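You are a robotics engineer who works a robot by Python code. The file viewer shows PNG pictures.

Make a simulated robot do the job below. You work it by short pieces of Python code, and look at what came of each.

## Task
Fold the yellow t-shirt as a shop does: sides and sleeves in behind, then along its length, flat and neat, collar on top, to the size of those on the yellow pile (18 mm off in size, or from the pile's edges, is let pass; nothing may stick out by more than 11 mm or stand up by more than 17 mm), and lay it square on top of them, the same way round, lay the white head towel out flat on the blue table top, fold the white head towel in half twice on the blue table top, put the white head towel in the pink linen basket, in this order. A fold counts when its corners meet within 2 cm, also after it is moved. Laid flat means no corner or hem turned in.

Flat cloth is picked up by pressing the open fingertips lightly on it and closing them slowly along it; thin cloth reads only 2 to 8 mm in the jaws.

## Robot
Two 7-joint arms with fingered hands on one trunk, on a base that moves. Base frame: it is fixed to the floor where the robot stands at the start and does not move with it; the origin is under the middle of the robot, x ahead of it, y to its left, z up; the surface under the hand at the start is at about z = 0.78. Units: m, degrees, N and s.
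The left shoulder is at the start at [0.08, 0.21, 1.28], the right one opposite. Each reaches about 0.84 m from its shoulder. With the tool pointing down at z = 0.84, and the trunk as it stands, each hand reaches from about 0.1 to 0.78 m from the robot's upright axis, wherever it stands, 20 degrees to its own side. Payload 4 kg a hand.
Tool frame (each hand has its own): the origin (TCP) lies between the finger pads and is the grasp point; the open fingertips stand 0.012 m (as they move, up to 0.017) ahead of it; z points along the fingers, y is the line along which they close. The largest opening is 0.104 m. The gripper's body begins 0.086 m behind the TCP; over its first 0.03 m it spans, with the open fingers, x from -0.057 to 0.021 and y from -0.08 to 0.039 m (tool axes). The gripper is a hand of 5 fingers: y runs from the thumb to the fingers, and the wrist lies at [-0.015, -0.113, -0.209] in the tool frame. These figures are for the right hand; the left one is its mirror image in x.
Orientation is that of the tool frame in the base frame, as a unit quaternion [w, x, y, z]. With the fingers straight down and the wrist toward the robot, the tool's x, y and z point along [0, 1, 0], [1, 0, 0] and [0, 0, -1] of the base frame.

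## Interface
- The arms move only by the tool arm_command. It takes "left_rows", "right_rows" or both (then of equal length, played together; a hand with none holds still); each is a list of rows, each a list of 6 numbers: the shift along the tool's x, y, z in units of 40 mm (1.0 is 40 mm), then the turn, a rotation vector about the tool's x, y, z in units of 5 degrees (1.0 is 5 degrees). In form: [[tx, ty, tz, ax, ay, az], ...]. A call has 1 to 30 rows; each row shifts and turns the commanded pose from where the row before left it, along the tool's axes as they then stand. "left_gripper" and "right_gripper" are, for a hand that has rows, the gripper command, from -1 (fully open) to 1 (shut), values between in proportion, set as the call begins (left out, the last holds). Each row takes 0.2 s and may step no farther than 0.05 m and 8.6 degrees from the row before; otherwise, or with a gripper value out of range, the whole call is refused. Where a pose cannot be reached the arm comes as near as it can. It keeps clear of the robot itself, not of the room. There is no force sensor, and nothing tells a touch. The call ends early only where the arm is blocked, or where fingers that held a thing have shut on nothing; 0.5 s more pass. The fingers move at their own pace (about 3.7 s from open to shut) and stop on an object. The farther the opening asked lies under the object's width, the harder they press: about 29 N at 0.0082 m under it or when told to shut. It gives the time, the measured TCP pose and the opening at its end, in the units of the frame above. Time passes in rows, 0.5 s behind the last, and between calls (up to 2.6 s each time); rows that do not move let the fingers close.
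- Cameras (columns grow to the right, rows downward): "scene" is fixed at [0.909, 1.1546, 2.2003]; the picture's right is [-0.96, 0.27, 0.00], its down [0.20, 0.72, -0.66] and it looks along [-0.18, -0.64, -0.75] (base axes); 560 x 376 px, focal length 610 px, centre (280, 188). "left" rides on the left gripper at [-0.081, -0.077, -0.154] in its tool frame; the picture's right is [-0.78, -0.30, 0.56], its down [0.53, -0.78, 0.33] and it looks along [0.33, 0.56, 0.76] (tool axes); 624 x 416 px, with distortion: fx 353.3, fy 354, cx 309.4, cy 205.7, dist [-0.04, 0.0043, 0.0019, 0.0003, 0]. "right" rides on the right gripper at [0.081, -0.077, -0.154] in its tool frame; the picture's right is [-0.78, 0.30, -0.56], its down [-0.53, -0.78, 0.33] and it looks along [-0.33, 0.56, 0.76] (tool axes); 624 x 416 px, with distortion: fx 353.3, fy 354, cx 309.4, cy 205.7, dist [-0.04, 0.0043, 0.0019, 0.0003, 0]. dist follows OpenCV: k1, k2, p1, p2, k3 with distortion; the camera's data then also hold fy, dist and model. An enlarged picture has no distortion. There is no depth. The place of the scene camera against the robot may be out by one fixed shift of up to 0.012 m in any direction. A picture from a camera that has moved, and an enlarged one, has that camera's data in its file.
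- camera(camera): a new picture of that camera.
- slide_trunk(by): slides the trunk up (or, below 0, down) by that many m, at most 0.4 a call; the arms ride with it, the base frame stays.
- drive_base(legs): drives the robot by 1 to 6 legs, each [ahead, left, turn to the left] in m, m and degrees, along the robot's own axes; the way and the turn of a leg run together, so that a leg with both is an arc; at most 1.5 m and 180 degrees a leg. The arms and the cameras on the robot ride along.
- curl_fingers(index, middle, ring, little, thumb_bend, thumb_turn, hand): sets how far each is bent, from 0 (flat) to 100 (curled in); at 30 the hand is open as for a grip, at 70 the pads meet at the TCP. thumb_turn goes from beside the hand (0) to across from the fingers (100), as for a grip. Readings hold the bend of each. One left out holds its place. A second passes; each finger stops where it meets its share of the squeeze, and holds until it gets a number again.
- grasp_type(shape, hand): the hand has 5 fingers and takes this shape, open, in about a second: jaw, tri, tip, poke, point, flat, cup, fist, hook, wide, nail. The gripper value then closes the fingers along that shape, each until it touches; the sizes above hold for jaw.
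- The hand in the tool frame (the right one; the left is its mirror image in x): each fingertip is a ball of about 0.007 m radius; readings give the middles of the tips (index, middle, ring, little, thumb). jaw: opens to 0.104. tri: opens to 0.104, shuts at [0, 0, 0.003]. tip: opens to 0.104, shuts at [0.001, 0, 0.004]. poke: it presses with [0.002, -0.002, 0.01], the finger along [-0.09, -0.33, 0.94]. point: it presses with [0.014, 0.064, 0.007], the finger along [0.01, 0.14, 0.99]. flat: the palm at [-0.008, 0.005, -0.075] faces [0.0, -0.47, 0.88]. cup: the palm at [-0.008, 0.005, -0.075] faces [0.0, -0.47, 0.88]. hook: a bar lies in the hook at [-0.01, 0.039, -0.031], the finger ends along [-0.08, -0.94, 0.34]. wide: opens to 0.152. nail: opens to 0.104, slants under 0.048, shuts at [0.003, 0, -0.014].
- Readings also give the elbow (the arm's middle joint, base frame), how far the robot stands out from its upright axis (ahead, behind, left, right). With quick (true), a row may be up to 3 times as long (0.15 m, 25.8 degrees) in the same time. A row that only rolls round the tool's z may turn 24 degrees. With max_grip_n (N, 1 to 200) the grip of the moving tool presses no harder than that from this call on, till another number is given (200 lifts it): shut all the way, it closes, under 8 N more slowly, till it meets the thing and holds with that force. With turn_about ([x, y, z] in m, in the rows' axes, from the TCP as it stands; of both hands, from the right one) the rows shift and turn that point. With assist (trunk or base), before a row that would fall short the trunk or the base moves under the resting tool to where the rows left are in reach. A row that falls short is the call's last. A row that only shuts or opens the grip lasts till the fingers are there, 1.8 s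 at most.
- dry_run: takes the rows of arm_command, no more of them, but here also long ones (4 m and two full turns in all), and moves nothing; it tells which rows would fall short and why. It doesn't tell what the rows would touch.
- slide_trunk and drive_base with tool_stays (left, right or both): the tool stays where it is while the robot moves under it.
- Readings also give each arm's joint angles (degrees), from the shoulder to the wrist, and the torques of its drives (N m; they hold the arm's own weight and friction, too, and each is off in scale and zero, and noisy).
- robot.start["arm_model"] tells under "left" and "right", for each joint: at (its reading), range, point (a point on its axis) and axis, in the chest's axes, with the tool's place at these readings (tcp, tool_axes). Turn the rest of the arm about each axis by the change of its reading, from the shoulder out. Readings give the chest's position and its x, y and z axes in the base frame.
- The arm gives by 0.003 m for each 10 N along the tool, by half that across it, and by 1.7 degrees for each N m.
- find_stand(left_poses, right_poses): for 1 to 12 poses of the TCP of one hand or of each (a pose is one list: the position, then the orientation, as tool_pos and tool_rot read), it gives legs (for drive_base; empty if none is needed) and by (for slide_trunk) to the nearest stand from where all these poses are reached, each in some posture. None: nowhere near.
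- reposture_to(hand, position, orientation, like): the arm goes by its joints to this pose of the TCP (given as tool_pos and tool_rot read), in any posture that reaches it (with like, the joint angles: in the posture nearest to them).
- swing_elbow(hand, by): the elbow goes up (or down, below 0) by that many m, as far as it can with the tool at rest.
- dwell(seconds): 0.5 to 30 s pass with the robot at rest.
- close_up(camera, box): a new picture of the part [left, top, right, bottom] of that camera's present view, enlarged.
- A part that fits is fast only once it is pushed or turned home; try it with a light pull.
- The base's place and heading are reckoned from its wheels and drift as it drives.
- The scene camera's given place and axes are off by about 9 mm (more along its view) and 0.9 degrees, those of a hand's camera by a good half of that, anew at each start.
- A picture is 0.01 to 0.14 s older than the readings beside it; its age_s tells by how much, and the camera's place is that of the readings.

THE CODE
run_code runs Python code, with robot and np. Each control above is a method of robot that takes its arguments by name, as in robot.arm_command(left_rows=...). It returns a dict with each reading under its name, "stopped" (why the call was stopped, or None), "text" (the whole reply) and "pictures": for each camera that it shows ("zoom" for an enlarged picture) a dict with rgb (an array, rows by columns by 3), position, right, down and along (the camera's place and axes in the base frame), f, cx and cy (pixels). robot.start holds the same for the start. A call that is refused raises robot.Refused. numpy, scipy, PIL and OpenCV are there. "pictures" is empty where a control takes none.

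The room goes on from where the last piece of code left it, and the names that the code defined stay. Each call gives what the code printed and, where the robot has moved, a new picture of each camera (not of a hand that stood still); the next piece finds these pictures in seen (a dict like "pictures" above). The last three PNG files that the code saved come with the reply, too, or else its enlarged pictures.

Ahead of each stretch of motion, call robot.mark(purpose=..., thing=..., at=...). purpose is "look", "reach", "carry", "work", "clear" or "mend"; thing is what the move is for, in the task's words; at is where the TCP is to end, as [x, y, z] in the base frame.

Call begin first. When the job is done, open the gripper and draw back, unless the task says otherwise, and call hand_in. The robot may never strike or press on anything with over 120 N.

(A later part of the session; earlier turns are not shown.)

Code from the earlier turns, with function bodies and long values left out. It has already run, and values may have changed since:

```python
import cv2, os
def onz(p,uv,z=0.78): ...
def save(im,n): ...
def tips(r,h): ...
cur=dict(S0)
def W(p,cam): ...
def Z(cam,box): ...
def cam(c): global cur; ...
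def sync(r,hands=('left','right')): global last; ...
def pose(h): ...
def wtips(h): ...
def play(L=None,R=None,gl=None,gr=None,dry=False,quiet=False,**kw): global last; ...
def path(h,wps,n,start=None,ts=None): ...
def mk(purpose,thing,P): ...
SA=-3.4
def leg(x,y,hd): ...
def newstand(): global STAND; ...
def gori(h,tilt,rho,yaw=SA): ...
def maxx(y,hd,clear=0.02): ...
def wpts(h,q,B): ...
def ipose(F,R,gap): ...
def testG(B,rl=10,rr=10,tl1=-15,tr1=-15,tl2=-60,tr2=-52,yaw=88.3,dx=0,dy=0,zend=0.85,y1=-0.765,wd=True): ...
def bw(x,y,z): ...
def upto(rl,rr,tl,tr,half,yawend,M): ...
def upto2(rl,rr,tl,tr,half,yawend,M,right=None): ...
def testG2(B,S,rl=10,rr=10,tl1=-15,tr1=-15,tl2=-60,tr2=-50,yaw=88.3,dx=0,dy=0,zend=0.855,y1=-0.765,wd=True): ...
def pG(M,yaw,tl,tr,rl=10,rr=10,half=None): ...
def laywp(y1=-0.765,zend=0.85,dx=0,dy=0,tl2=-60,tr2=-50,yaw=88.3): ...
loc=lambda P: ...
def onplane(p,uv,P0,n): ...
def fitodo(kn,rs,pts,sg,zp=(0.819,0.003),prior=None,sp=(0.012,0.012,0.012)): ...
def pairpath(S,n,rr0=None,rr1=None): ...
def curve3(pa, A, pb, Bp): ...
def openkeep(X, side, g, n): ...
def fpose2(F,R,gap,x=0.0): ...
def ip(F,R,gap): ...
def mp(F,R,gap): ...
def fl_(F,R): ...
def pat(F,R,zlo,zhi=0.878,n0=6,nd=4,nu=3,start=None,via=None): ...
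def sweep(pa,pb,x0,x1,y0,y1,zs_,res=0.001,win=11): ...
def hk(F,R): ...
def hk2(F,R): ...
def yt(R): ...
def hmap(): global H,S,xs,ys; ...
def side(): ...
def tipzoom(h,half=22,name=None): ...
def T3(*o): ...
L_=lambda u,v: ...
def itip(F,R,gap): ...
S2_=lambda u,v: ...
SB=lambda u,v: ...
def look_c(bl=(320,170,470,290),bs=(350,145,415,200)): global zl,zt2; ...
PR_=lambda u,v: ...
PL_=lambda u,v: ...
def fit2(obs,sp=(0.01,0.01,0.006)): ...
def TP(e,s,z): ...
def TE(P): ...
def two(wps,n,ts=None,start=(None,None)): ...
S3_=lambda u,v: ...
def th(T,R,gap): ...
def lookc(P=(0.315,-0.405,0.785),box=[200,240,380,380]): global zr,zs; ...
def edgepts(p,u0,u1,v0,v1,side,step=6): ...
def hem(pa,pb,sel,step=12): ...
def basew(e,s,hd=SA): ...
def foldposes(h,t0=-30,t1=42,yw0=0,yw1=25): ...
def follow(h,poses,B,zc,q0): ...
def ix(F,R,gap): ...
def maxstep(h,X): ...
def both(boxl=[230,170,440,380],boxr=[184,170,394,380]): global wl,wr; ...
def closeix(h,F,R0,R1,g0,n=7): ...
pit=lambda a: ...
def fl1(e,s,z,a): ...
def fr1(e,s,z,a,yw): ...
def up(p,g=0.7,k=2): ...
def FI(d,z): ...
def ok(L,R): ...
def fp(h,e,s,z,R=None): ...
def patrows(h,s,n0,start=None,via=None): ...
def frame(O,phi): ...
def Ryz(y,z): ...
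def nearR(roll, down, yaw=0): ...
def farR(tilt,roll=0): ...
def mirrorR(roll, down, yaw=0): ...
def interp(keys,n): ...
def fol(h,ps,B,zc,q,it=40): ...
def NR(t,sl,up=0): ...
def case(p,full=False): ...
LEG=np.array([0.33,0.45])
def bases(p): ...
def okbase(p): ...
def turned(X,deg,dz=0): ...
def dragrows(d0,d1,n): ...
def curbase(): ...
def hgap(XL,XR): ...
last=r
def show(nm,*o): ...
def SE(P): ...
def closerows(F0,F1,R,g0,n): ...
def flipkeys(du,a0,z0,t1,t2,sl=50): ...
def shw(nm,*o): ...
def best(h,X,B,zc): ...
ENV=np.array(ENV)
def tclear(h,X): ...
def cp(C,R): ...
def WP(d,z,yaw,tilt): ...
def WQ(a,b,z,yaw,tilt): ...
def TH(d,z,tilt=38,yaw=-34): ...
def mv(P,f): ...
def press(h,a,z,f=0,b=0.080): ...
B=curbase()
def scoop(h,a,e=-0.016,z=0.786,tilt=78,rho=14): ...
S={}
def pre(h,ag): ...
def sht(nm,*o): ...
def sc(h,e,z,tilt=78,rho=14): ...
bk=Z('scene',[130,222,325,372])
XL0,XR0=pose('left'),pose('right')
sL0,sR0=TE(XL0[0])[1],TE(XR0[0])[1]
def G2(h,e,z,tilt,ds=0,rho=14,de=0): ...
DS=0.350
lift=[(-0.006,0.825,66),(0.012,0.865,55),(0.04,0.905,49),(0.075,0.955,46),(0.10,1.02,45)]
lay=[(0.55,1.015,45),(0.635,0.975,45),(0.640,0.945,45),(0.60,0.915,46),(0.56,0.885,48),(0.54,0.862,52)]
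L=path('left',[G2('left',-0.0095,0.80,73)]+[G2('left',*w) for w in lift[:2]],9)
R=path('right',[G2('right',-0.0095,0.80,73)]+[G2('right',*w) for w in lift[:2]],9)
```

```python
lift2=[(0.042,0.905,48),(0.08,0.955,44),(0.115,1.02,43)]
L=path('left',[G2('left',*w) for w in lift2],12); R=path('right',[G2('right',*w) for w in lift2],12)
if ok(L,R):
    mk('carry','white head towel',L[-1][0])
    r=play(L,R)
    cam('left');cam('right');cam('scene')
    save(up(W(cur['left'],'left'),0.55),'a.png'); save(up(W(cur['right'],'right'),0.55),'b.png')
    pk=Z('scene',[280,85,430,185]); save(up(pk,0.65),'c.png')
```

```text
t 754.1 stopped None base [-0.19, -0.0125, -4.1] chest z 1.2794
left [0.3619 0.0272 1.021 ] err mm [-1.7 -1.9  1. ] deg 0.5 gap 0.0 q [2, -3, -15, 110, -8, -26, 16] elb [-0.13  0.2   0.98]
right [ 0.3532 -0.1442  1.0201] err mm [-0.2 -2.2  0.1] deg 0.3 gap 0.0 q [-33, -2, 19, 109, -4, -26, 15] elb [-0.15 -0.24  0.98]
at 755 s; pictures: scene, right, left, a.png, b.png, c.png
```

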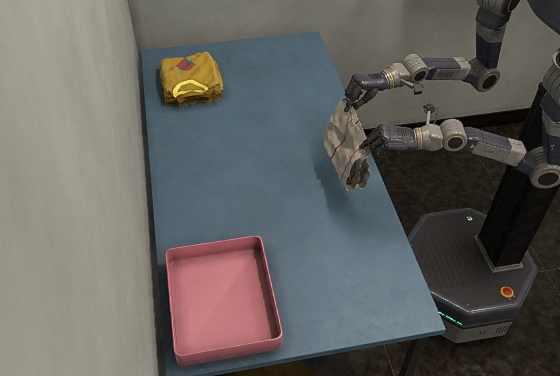

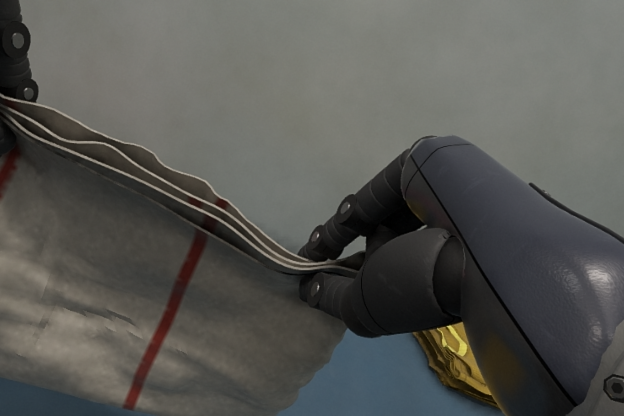

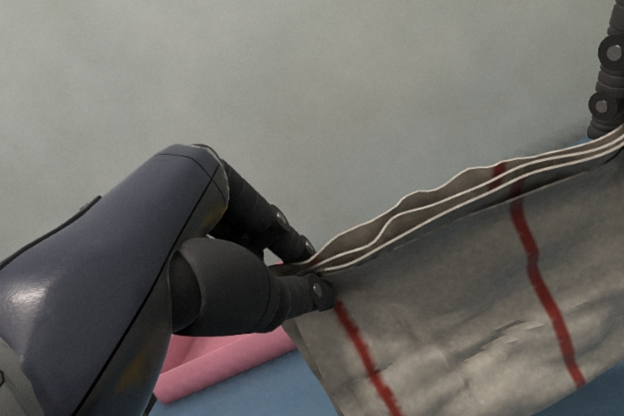

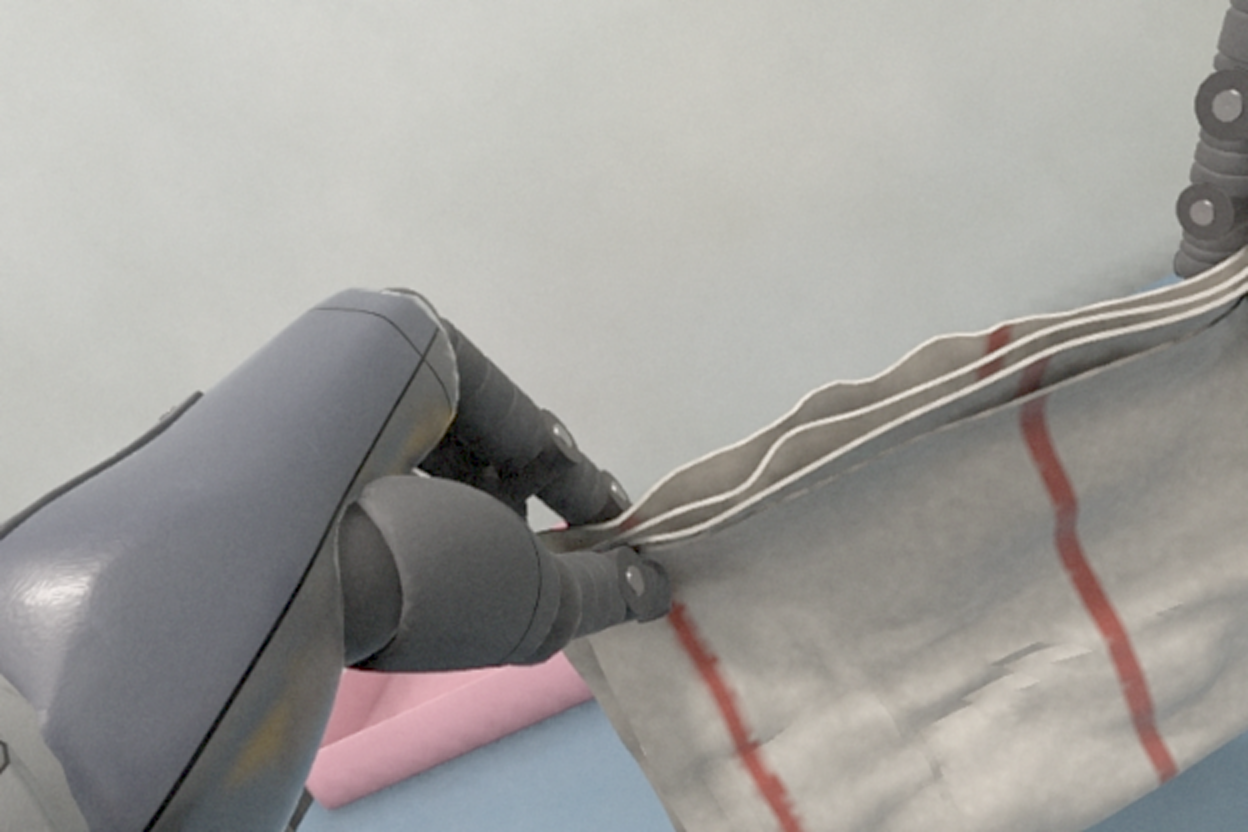

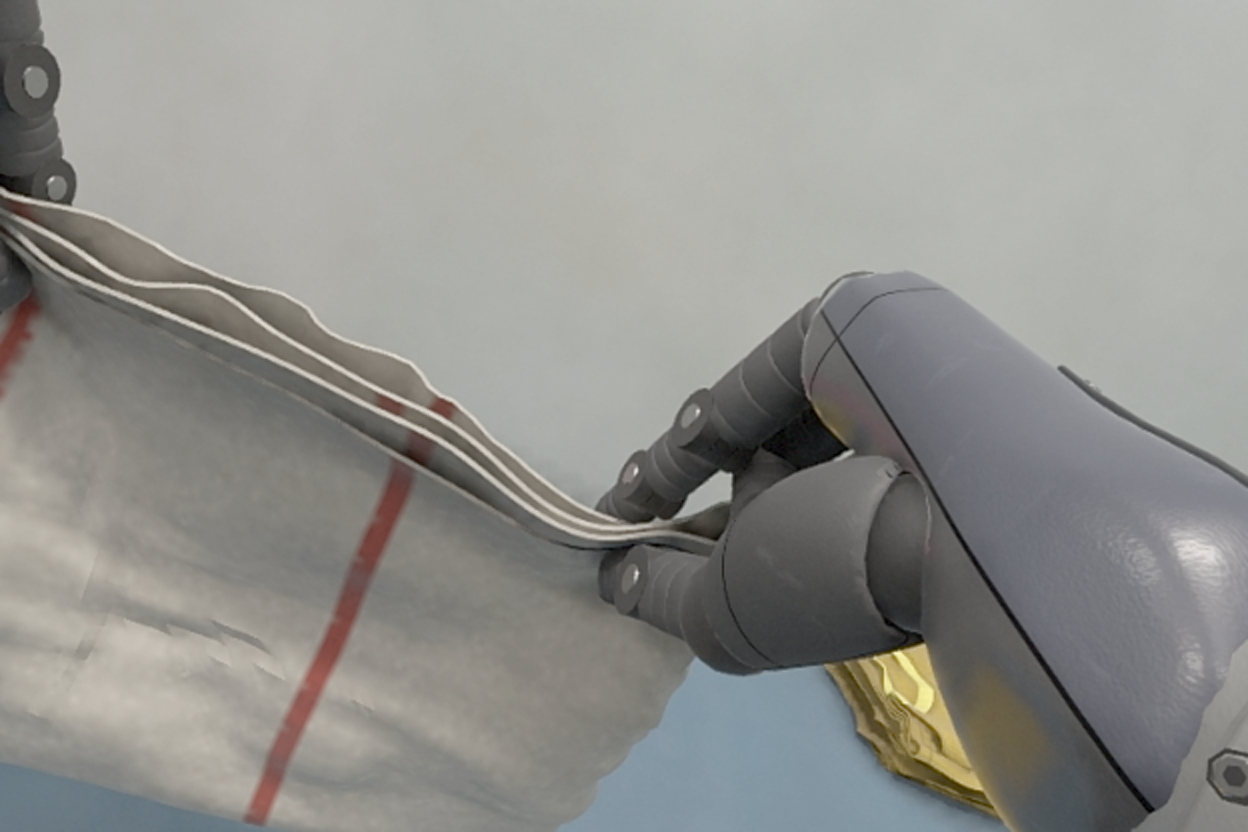

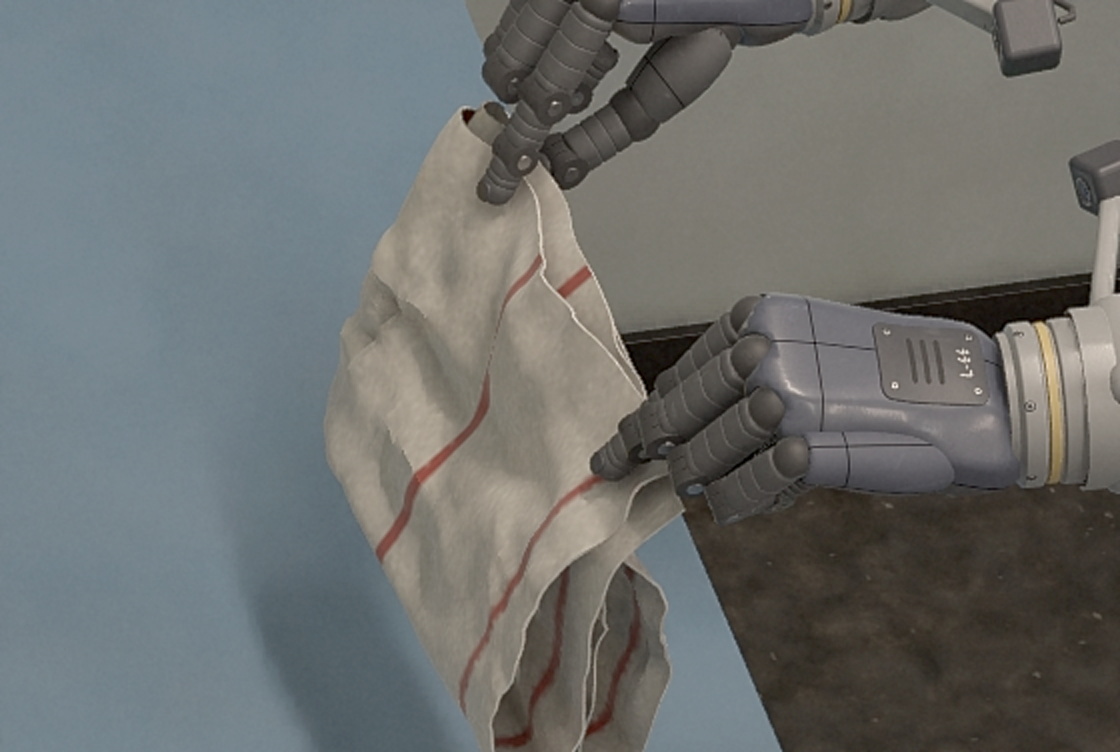

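```python
B2=basew(-0.12,0.32,-1.0); lg=leg(*B2); print(lg)
mk('carry','white head towel',TP(0.42,0.43,1.02))
r=robot.drive_base(legs=[lg]); print(r['stopped'],r['robot x, y, heading'])
sync(r); newstand()
cam('left');cam('right');cam('scene')
rl,il=tipzoom('left'); rr,ir=tipzoom('right')
from PIL import Image
Image.fromarray(cv2.resize(il,None,fx=2,fy=2)).save('a.png'); Image.fromarray(cv2.resize(ir,None,fx=2,fy=2)).save('b.png')
for h in('left','right'): print(h,np.round(TE(pose(h)[0]),4))
```

```text
[0.3140213819439019, 0.1910179205486335, 3.1933187146815087]
None [0.1253, 0.1578, -0.9]
left [[157.0, 192.0], [334.0, 148.0], [369.0, 190.0], [383.0, 221.0], [195.0, 216.0]] rad 23.8
right [[207.0, 318.0], [325.0, 143.0], [317.0, 104.0], [321.0, 71.0], [232.0, 316.0]] rad 22.3
left [0.412  0.4244 1.0211]
right [0.4229 0.2528 1.0197]
at 758 s; pictures: scene, right, left, a.png, b.png
```

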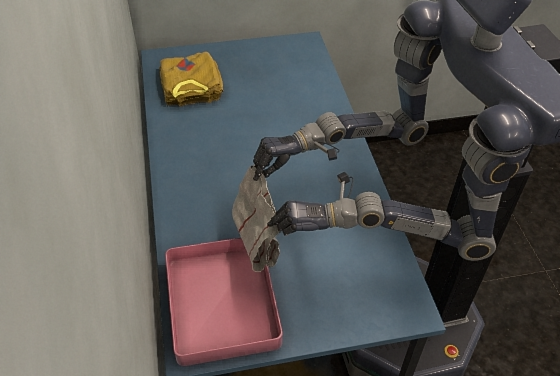

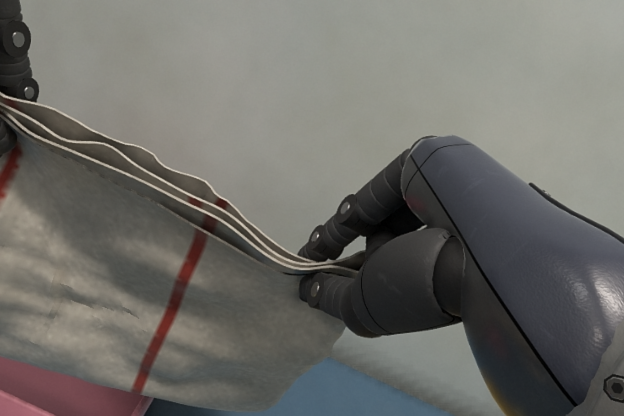

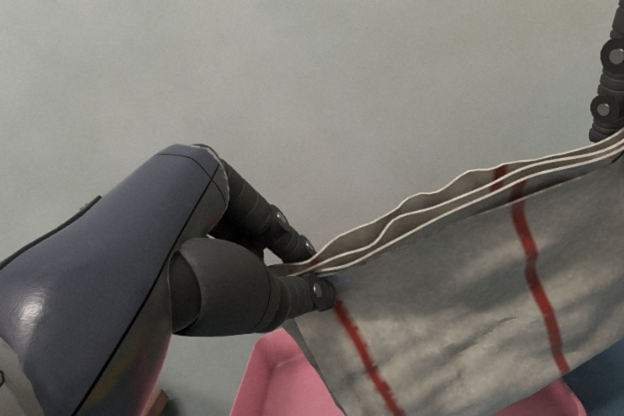

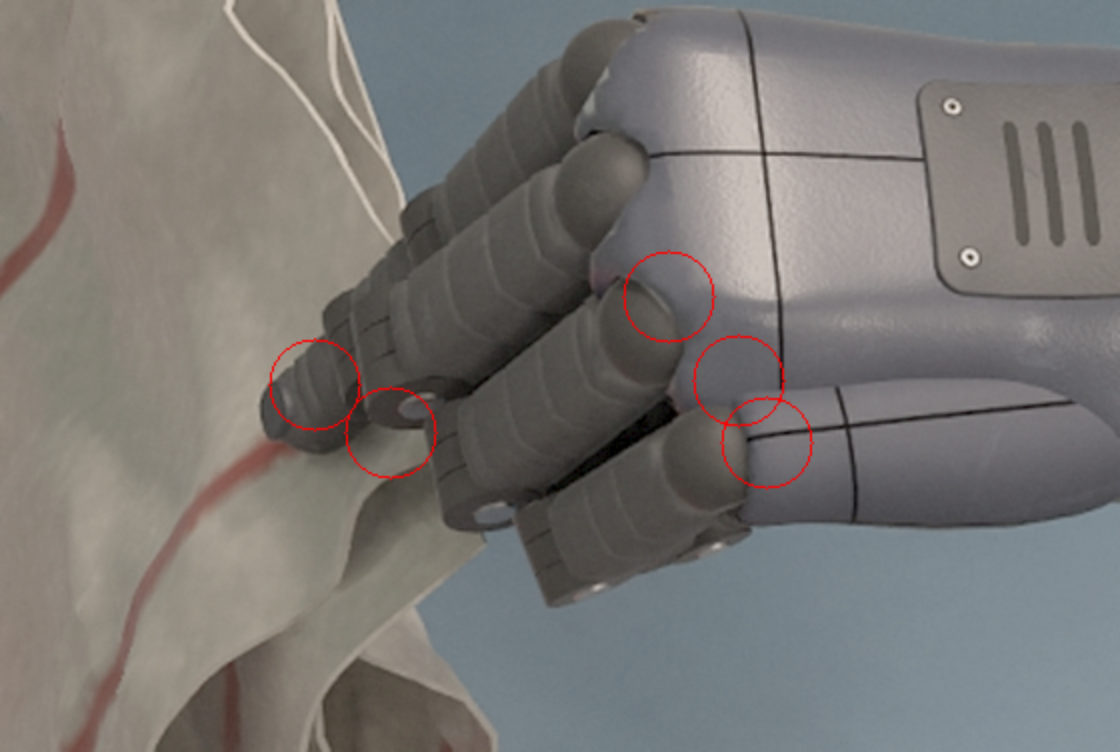

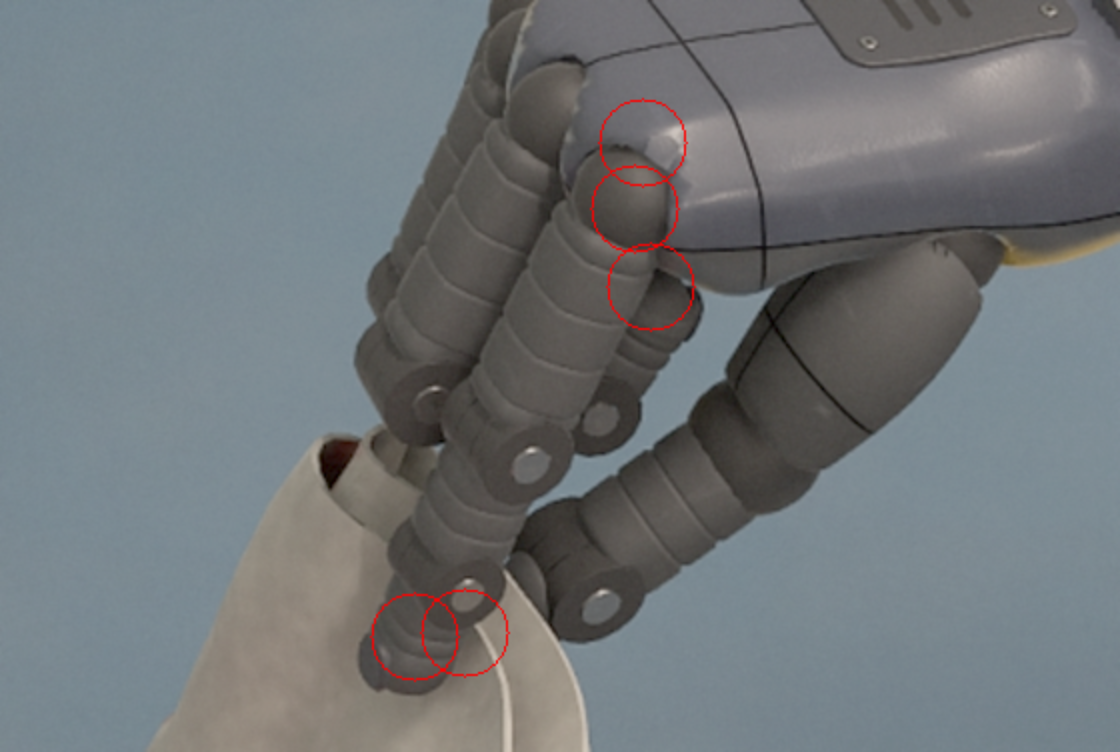

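```python
fit2([(tips(last,'left')[0],rl,(158,204)),(tips(last,'right')[0],rr,(205.5,326.5))])
for h in('left','right'): print(h,np.round(TE(pose(h)[0]),4),yt(pose(h)[1]))
save(up(Z('left',[260,230,380,310]),0.55),'a.png'); save(up(Z('right',[250,230,370,310]),0.55),'b.png')
pk=Z('scene',[170,160,350,280]); save(up(pk,0.65),'c.png')
```

```text
[-0.2 -0.3  0.2  0.3  0.1  0.3  0.2] [ 4.7 -5.  -0.1]
left [0.4126 0.4283 1.0211] (np.float64(0.1), np.float64(43.2), array([  0. , -14.1,  -0. ]))
right [0.4237 0.2567 1.0197] (np.float64(-0.2), np.float64(43.2), array([ 0., 14.,  0.]))
at 760 s; pictures: a.png, b.png, c.png
```

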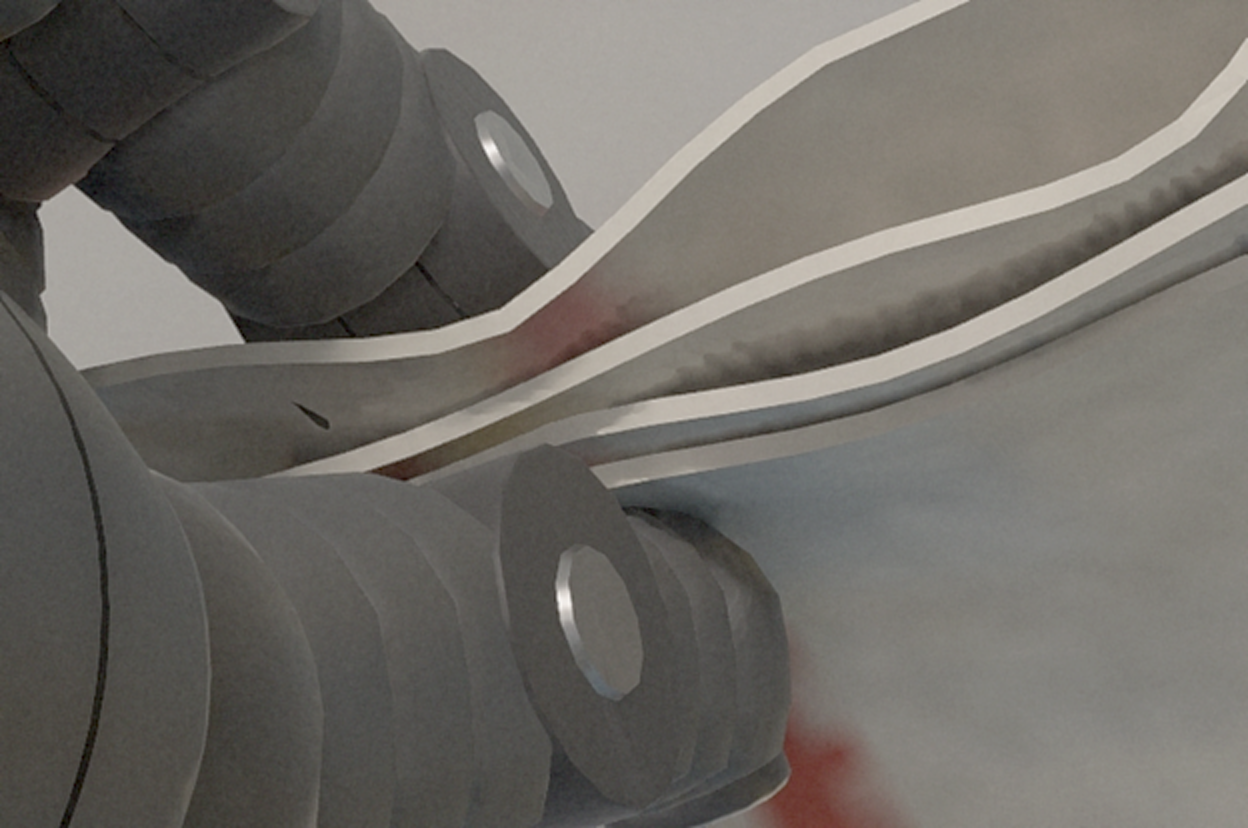

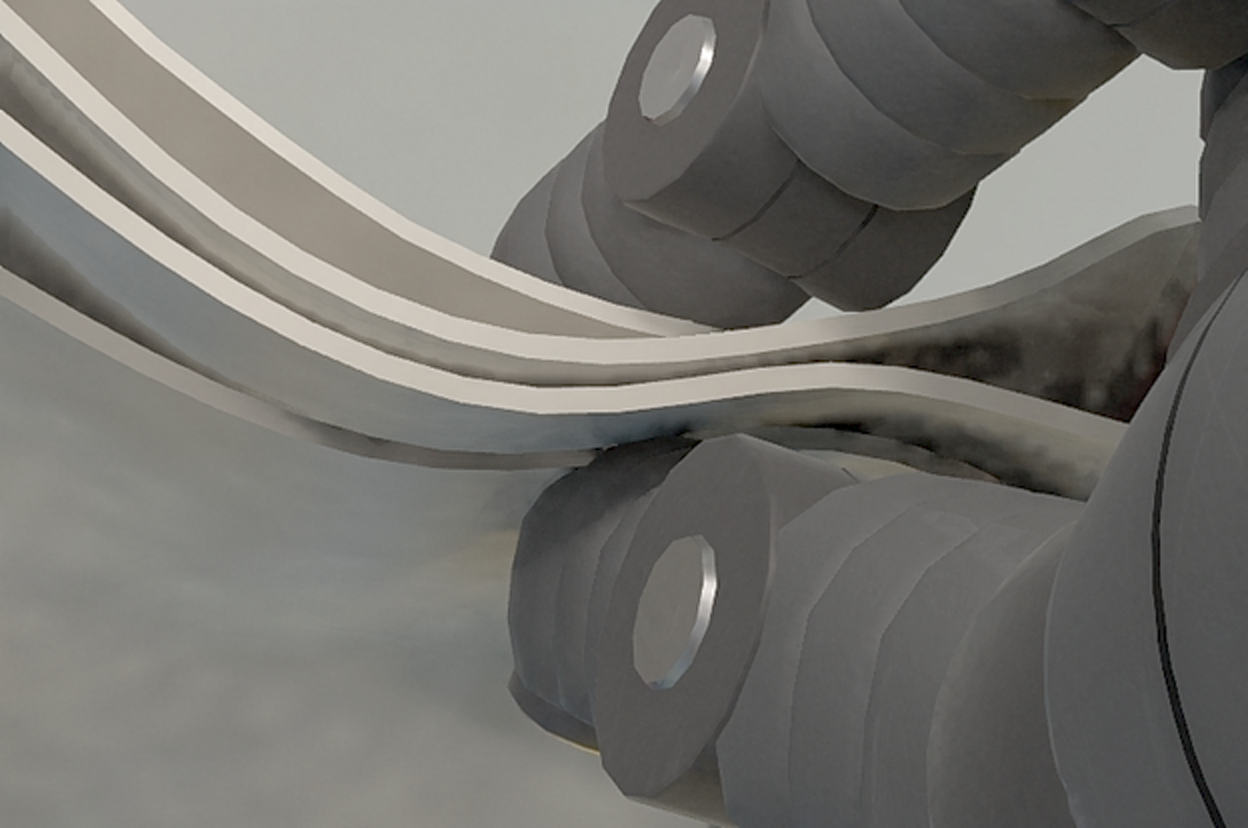

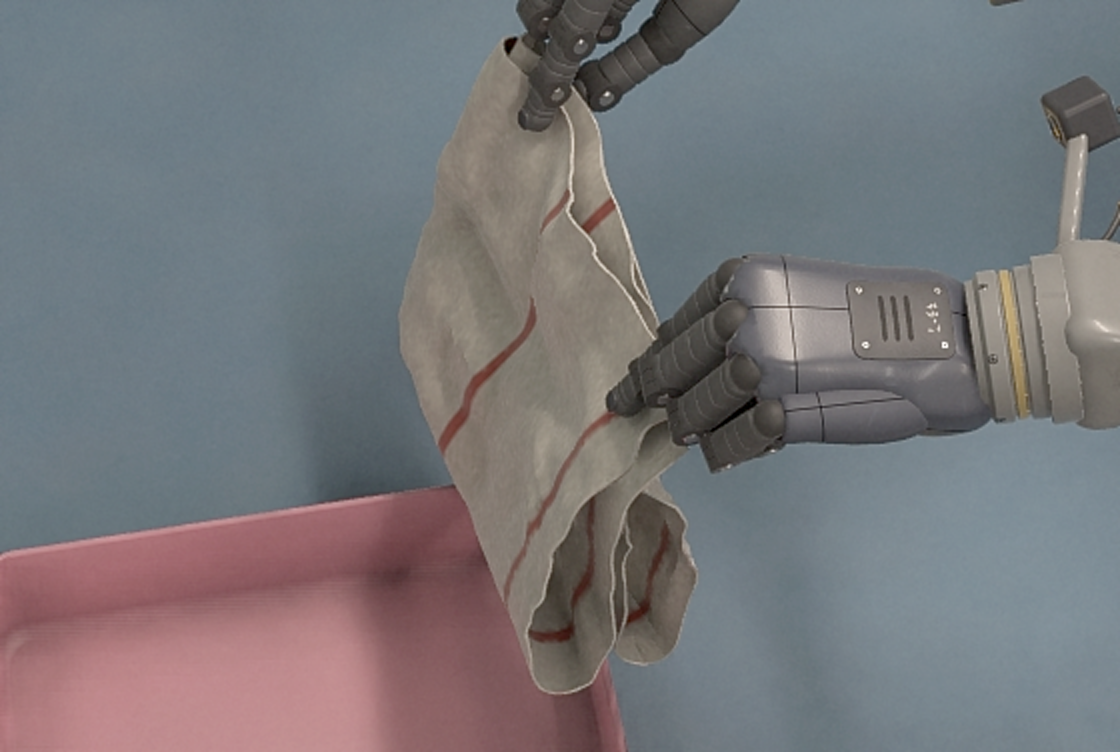

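```python
def ons(p,uv,s):
    P0_=np.array(p['position']); P1=onz(p,np.array(uv)/2,0.70); t=(s-TE(P0_)[1])/(TE(P1)[1]-TE(P0_)[1]); return P0_+t*(P1-P0_)
for nm,uv in(('top loop far',(528,640)),('top loop bottom',(563,693)),('low loop bottom',(645,663)),('low loop near',(697,575))):
    print(nm,[np.round(TE(ons(pk,uv,s)),3) for s in(0.45,0.46)])
print('right far',[np.round(TE(ons(pk,(400,325),s)),3) for s in(0.215,0.225,0.235)])
```

```text
top loop far [array([0.467, 0.45 , 0.904]), array([0.469, 0.46 , 0.918])]
top loop bottom [array([0.453, 0.45 , 0.861]), array([0.455, 0.46 , 0.876])]
low loop bottom [array([0.418, 0.45 , 0.874]), array([0.42 , 0.46 , 0.888])]
low loop near [array([0.396, 0.45 , 0.931]), array([0.398, 0.46 , 0.945])]
right far [array([0.49 , 0.215, 0.838]), array([0.491, 0.225, 0.85 ]), array([0.492, 0.235, 0.862])]
at 760 s; pictures: none, as the robot has not moved
```

```python
wid=np.linalg.norm(pose('left')[0]-pose('right')[0]); print(wid)
SC=0.470
def G3(h,e,z,tilt,sc_=SC): return (TP(e,sc_+(wid/2 if h=='left' else -wid/2),z),gori(h,tilt,14))
lay=[(0.51,1.025,43,0.435),(0.585,1.012,43,0.468),(0.63,0.975,43,SC),(0.632,0.945,43,SC),(0.61,0.92,43,SC),(0.575,0.893,44,SC),(0.543,0.868,45,SC),(0.526,0.850,45,SC)]
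L=path('left',[G3('left',*w) for w in lay],26); R=path('right',[G3('right',*w) for w in lay],26)
def rimclear(h,X):
    p=X[0]+X[1].apply(ENV[:,:3]*[1 if h=='left' else -1,1,1]); o=[]
    for q_,r_ in zip(p,ENV[:,3]):
        e,s,z=TE(q_); dz=max(z-0.836,0)
        de=min(abs(e-0.432),abs(e-0.695)); ds=min(abs(s-0.313),abs(s-0.638))
        d=np.hypot(min(de,ds),dz) if 0.43<e<0.70 else np.hypot(de,dz)
        o.append(d-r_)
    return round(float(min(o)),3),int(np.argmin(o))
print([rimclear('left',X) for X in L[-6:]],[rimclear('right',X) for X in R[-3:]],tclear('left',L[-1]))
B=curbase()
for h,X in(('left',L),('right',R)):
    ms,qs=fol(h,X,B,1.28,last[h+'_joint angles']); print(h,[round(float(m[0])) for m in ms])
if ok(L,R):
    mk('carry','white head towel',L[-1][0])
    r=play(L,R)
    cam('left');cam('right');cam('scene')
    save(up(W(cur['left'],'left'),0.55),'a.png'); save(up(W(cur['right'],'right'),0.55),'b.png')
    pk=Z('scene',[140,225,335,355]); save(up(pk,0.7),'c.png')
```

```text
0.17190805682108098
[(0.058, 6), (0.05, 5), (0.038, 5), (0.03, 5), (0.022, 3), (0.015, 3)] [(0.029, 5), (0.022, 3), (0.015, 3)] (np.float64(0.054), 1)
left [39, 39, 40, 42, 44, 46, 49, 53, 57, 62, 68, 71, 64, 55, 47, 42, 38, 41, 43, 45, 47, 48, 49, 49, 49, 49]
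right [40, 41, 43, 45, 48, 51, 54, 58, 63, 68, 69, 63, 56, 47, 39, 33, 30, 33, 35, 37, 39, 40, 40, 40, 40, 40]
t 766.6 stopped None base [0.1252, 0.1578, -0.9] chest z 1.2794
left [0.7948 0.3536 0.8503] err mm [ 0.2 -0.1  0.3] deg 0.2 gap 0.0 q [10, 18, 4, 53, 110, -28, -107] elb [0.29 0.38 0.99]
right [0.7842 0.1818 0.8497] err mm [-0.2 -0.3 -0.3] deg 0.2 gap 0.0 q [-60, 43, 92, 44, -64, 26, 18] elb [0.29 0.14 1.06]
at 767 s; pictures: scene, right, left, a.png, b.png, c.png
```

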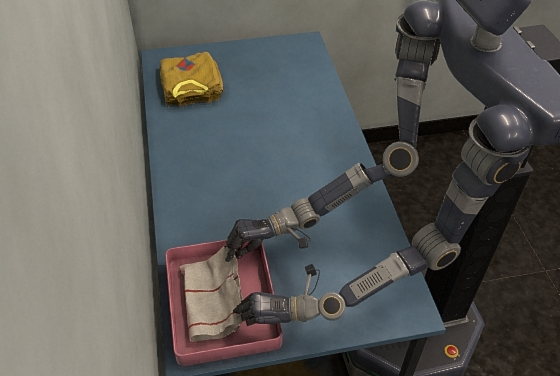

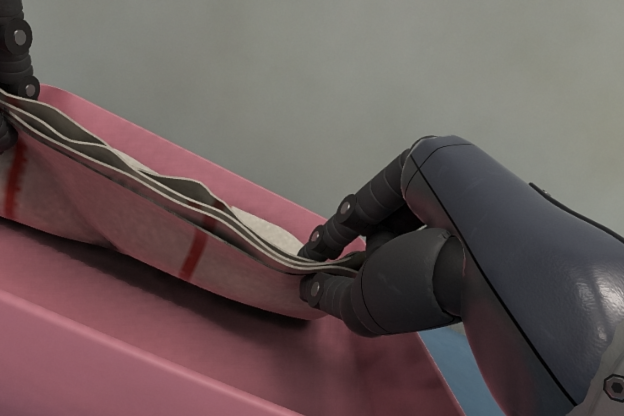

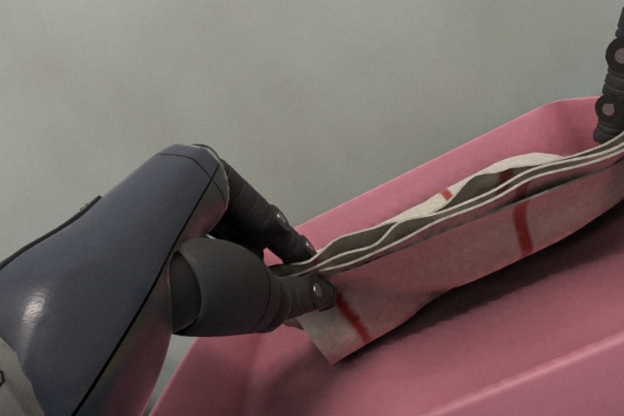

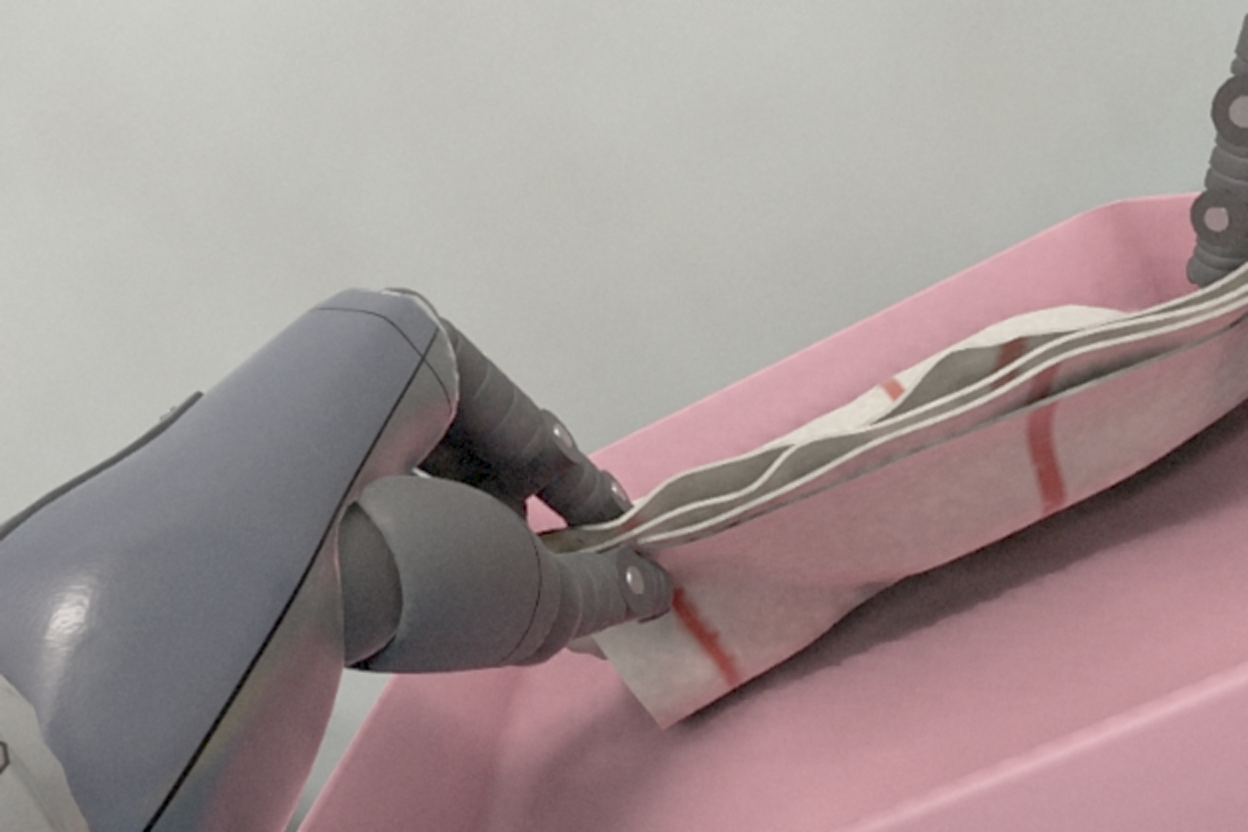

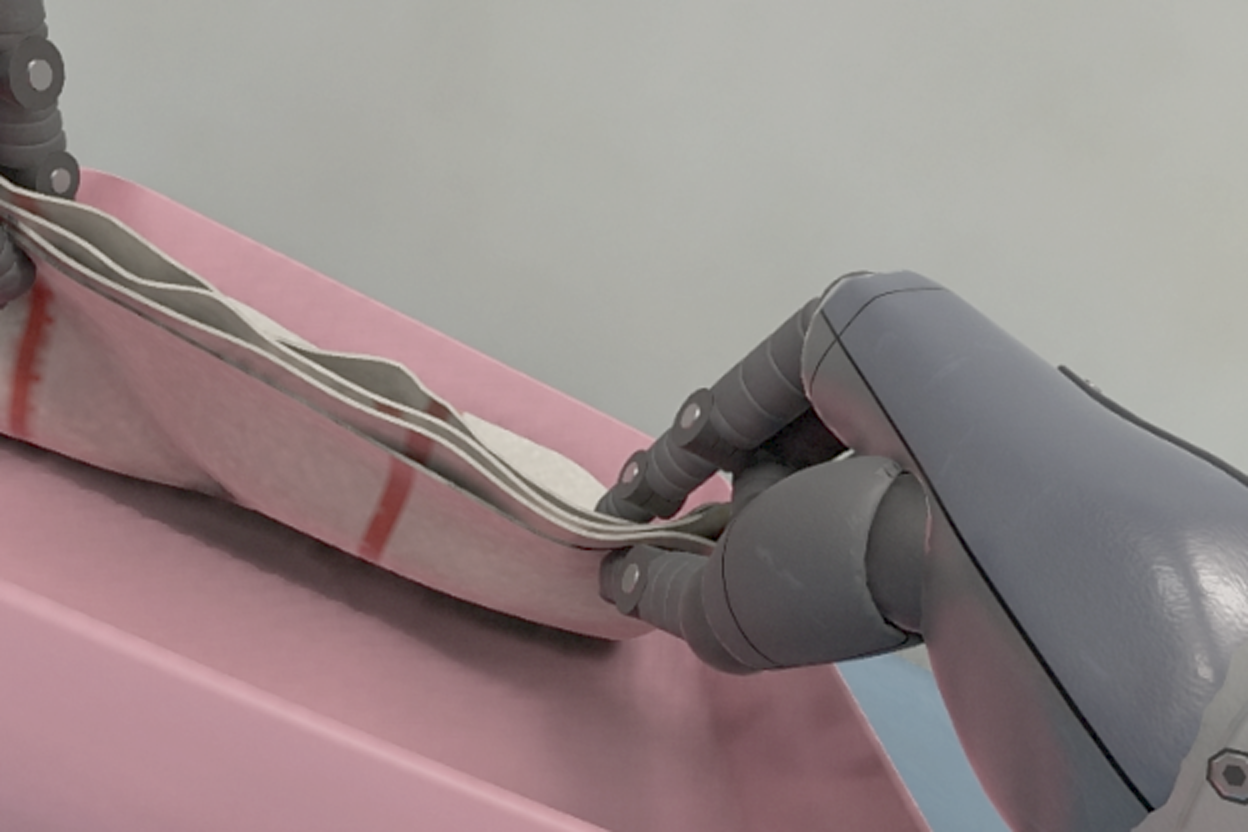

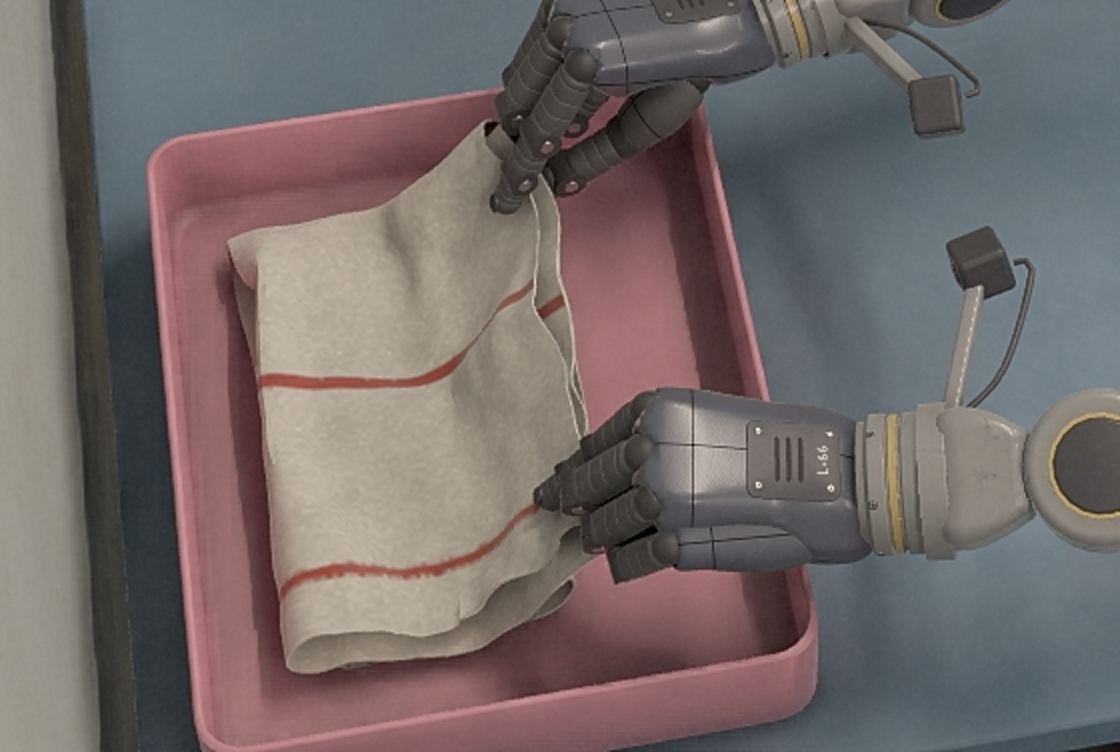

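```python
ph=Z('scene',[183,305,255,353]); save(up(ph,0.6),'c.png')
lh=Z('left',[270,280,390,370]); save(up(lh,0.55),'a.png')
```

```text
at 767 s; pictures: c.png, a.png
```

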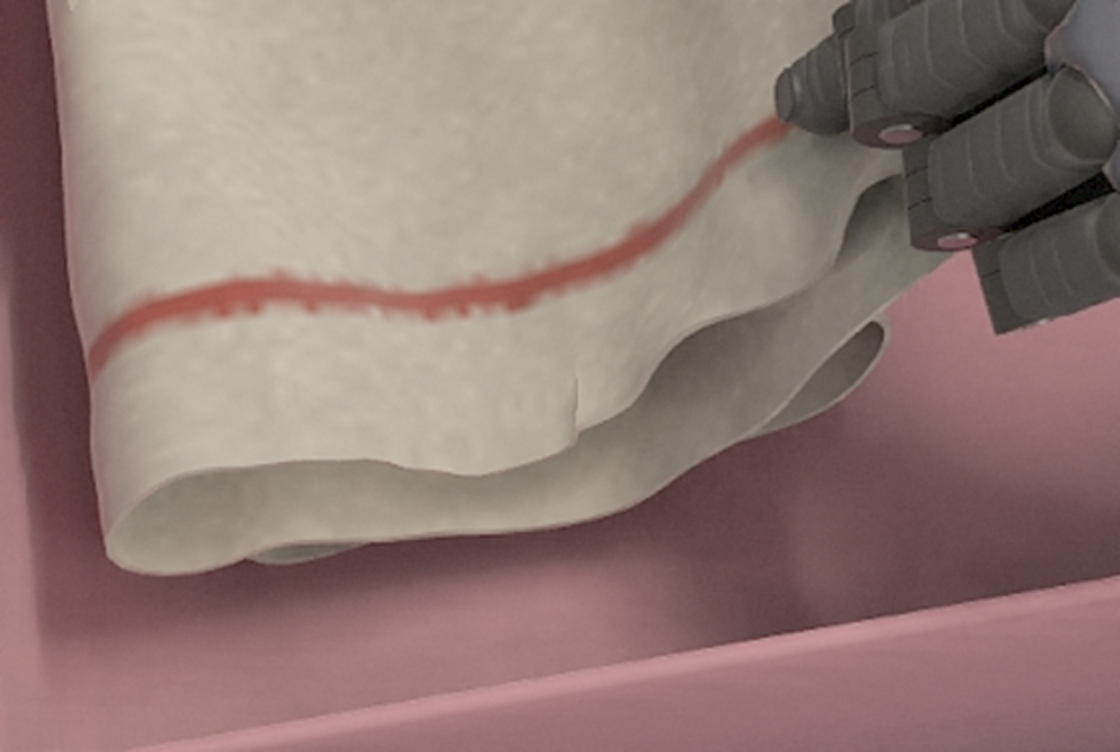

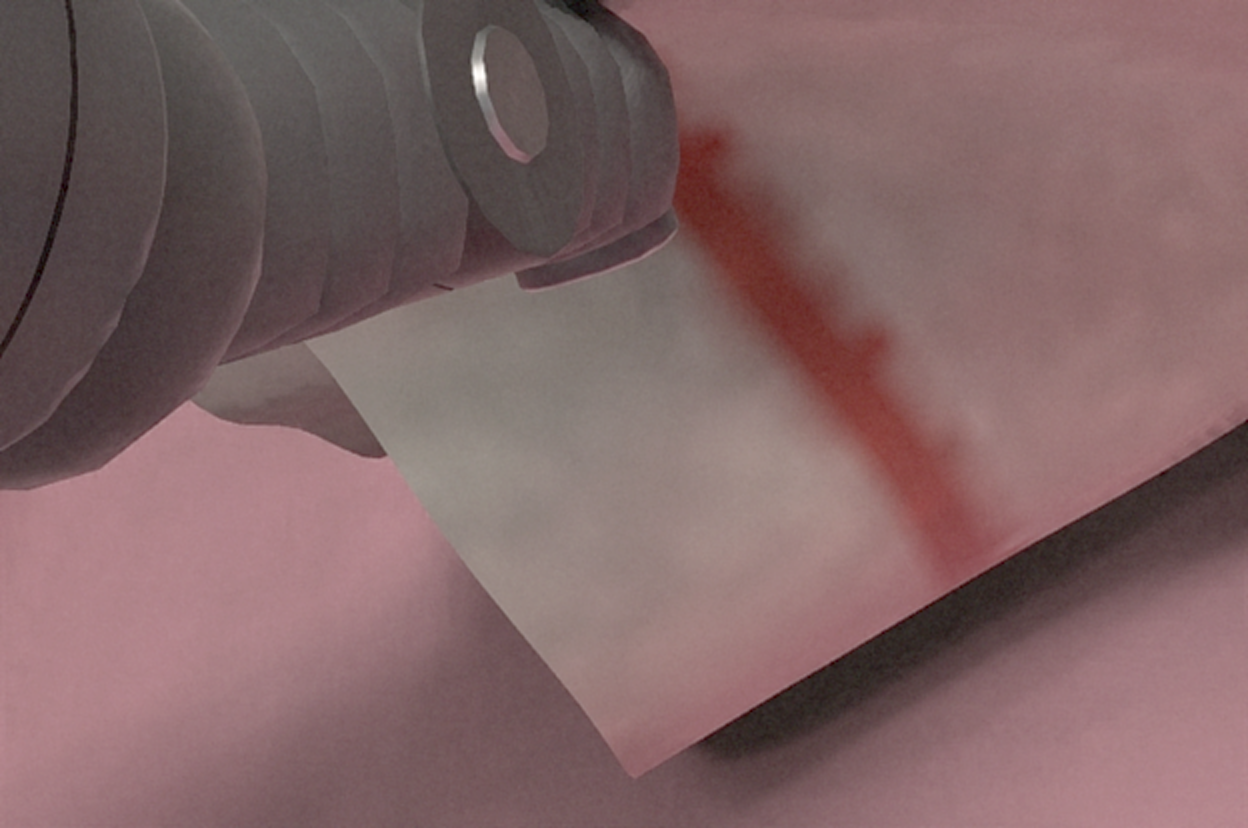

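```python
print('pinch',np.round(TE((wtips('left')[0]+wtips('left')[4])/2),4),np.round(TE((wtips('right')[0]+wtips('right')[4])/2),4))
sht('bulge',(lh,(635,778)),(ph,(886,335)))
sht('bulge2',(lh,(635,778)),(ph,(840,395)))
def ray_s(p,uv,ss): return [np.round(TE(ons(p,uv,s)),3).tolist() for s in ss]
for nm,uv in(('LB apex',(886,335)),('LB apex top',(872,320)),('LB floor',(760,435)),('LB floor2',(830,402)),('low loop end',(245,558)),('top loop end',(105,545)),('RI hem a',(950,255)),('RI hem b',(870,315)),('RI hem c',(760,425)),('RI hem d',(630,505)),('RI hem e',(450,533))):
    print(nm,ray_s(ph,uv,(0.578,0.585,0.592)))
for uv in((635,778),(480,590),(305,342)): print(uv,ray_s(lh,uv,(0.578,0.585,0.592)))
print('far right corner',np.round(TE(onz(pk,np.array((228,243))/2,0.80)),3))
```

```text
pinch [0.5288 0.5537 0.8463] [0.5272 0.3872 0.8467]
bulge [0.5279 0.569  0.7986] [2.1 2.1]
bulge2 [0.5374 0.5732 0.7911] [0.9 0.9]
LB apex [[0.53, 0.578, 0.818], [0.53, 0.585, 0.831], [0.531, 0.592, 0.843]]
LB apex top [[0.532, 0.578, 0.824], [0.532, 0.585, 0.836], [0.533, 0.592, 0.848]]
LB floor [[0.552, 0.578, 0.793], [0.552, 0.585, 0.805], [0.553, 0.592, 0.818]]
LB floor2 [[0.54, 0.578, 0.8], [0.54, 0.585, 0.812], [0.541, 0.592, 0.825]]
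low loop end [[0.638, 0.578, 0.782], [0.638, 0.585, 0.795], [0.637, 0.592, 0.807]]
top loop end [[0.66, 0.578, 0.794], [0.66, 0.585, 0.807], [0.659, 0.592, 0.819]]
RI hem a [[0.518, 0.578, 0.84], [0.519, 0.585, 0.852], [0.52, 0.592, 0.864]]
RI hem b [[0.532, 0.578, 0.825], [0.533, 0.585, 0.838], [0.533, 0.592, 0.85]]
RI hem c [[0.552, 0.578, 0.796], [0.552, 0.585, 0.809], [0.553, 0.592, 0.821]]
RI hem d [[0.575, 0.578, 0.777], [0.575, 0.585, 0.79], [0.575, 0.592, 0.803]]
RI hem e [[0.605, 0.578, 0.778], [0.604, 0.585, 0.791], [0.604, 0.592, 0.804]]
(635, 778) [[0.549, 0.578, 0.782], [0.571, 0.585, 0.767], [0.593, 0.592, 0.752]]
(480, 590) [[0.541, 0.578, 0.805], [0.561, 0.585, 0.793], [0.582, 0.592, 0.78]]
(305, 342) [[0.535, 0.578, 0.829], [0.556, 0.585, 0.819], [0.576, 0.592, 0.81]]
far right corner [0.666 0.352 0.8  ]
at 767 s; pictures: none, as the robot has not moved
```

```python
XL=(TP(0.507,SC+wid/2-0.0002,0.855),gori('left',44,14,yaw=SA+3)); XR=(TP(0.517,SC-wid/2+0.0002,0.852),gori('right',44,14,yaw=SA+3))
print(rimclear('left',XL),rimclear('right',XR))
L=path('left',[XL],5); R=path('right',[XR],5)
if ok(L,R):
    mk('carry','white head towel',L[-1][0])
    r=play(L,R)
    cam('left');cam('right');cam('scene')
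    save(up(W(cur['left'],'left'),0.55),'a.png')
    ph=Z('scene',[186,305,258,353]); save(up(ph,0.6),'b.png')
    pk=Z('scene',[140,225,335,355]); save(up(pk,0.7),'c.png')
```

```text
(0.017, 2) (0.017, 3)
t 767.9 stopped None base [0.1252, 0.1578, -0.9] chest z 1.2794
left [0.7756 0.3545 0.8556] err mm [-0.  -0.2  0.6] deg 0.2 gap 0.0 q [9, 13, 2, 61, 107, -23, -102] elb [0.26 0.37 0.98]
right [0.7756 0.1822 0.8519] err mm [ 0.1 -0.7 -0.1] deg 0.1 gap 0.0 q [-62, 39, 85, 49, -67, 21, 29] elb [0.28 0.12 1.05]
at 768 s; pictures: scene, right, left, a.png, b.png, c.png
```

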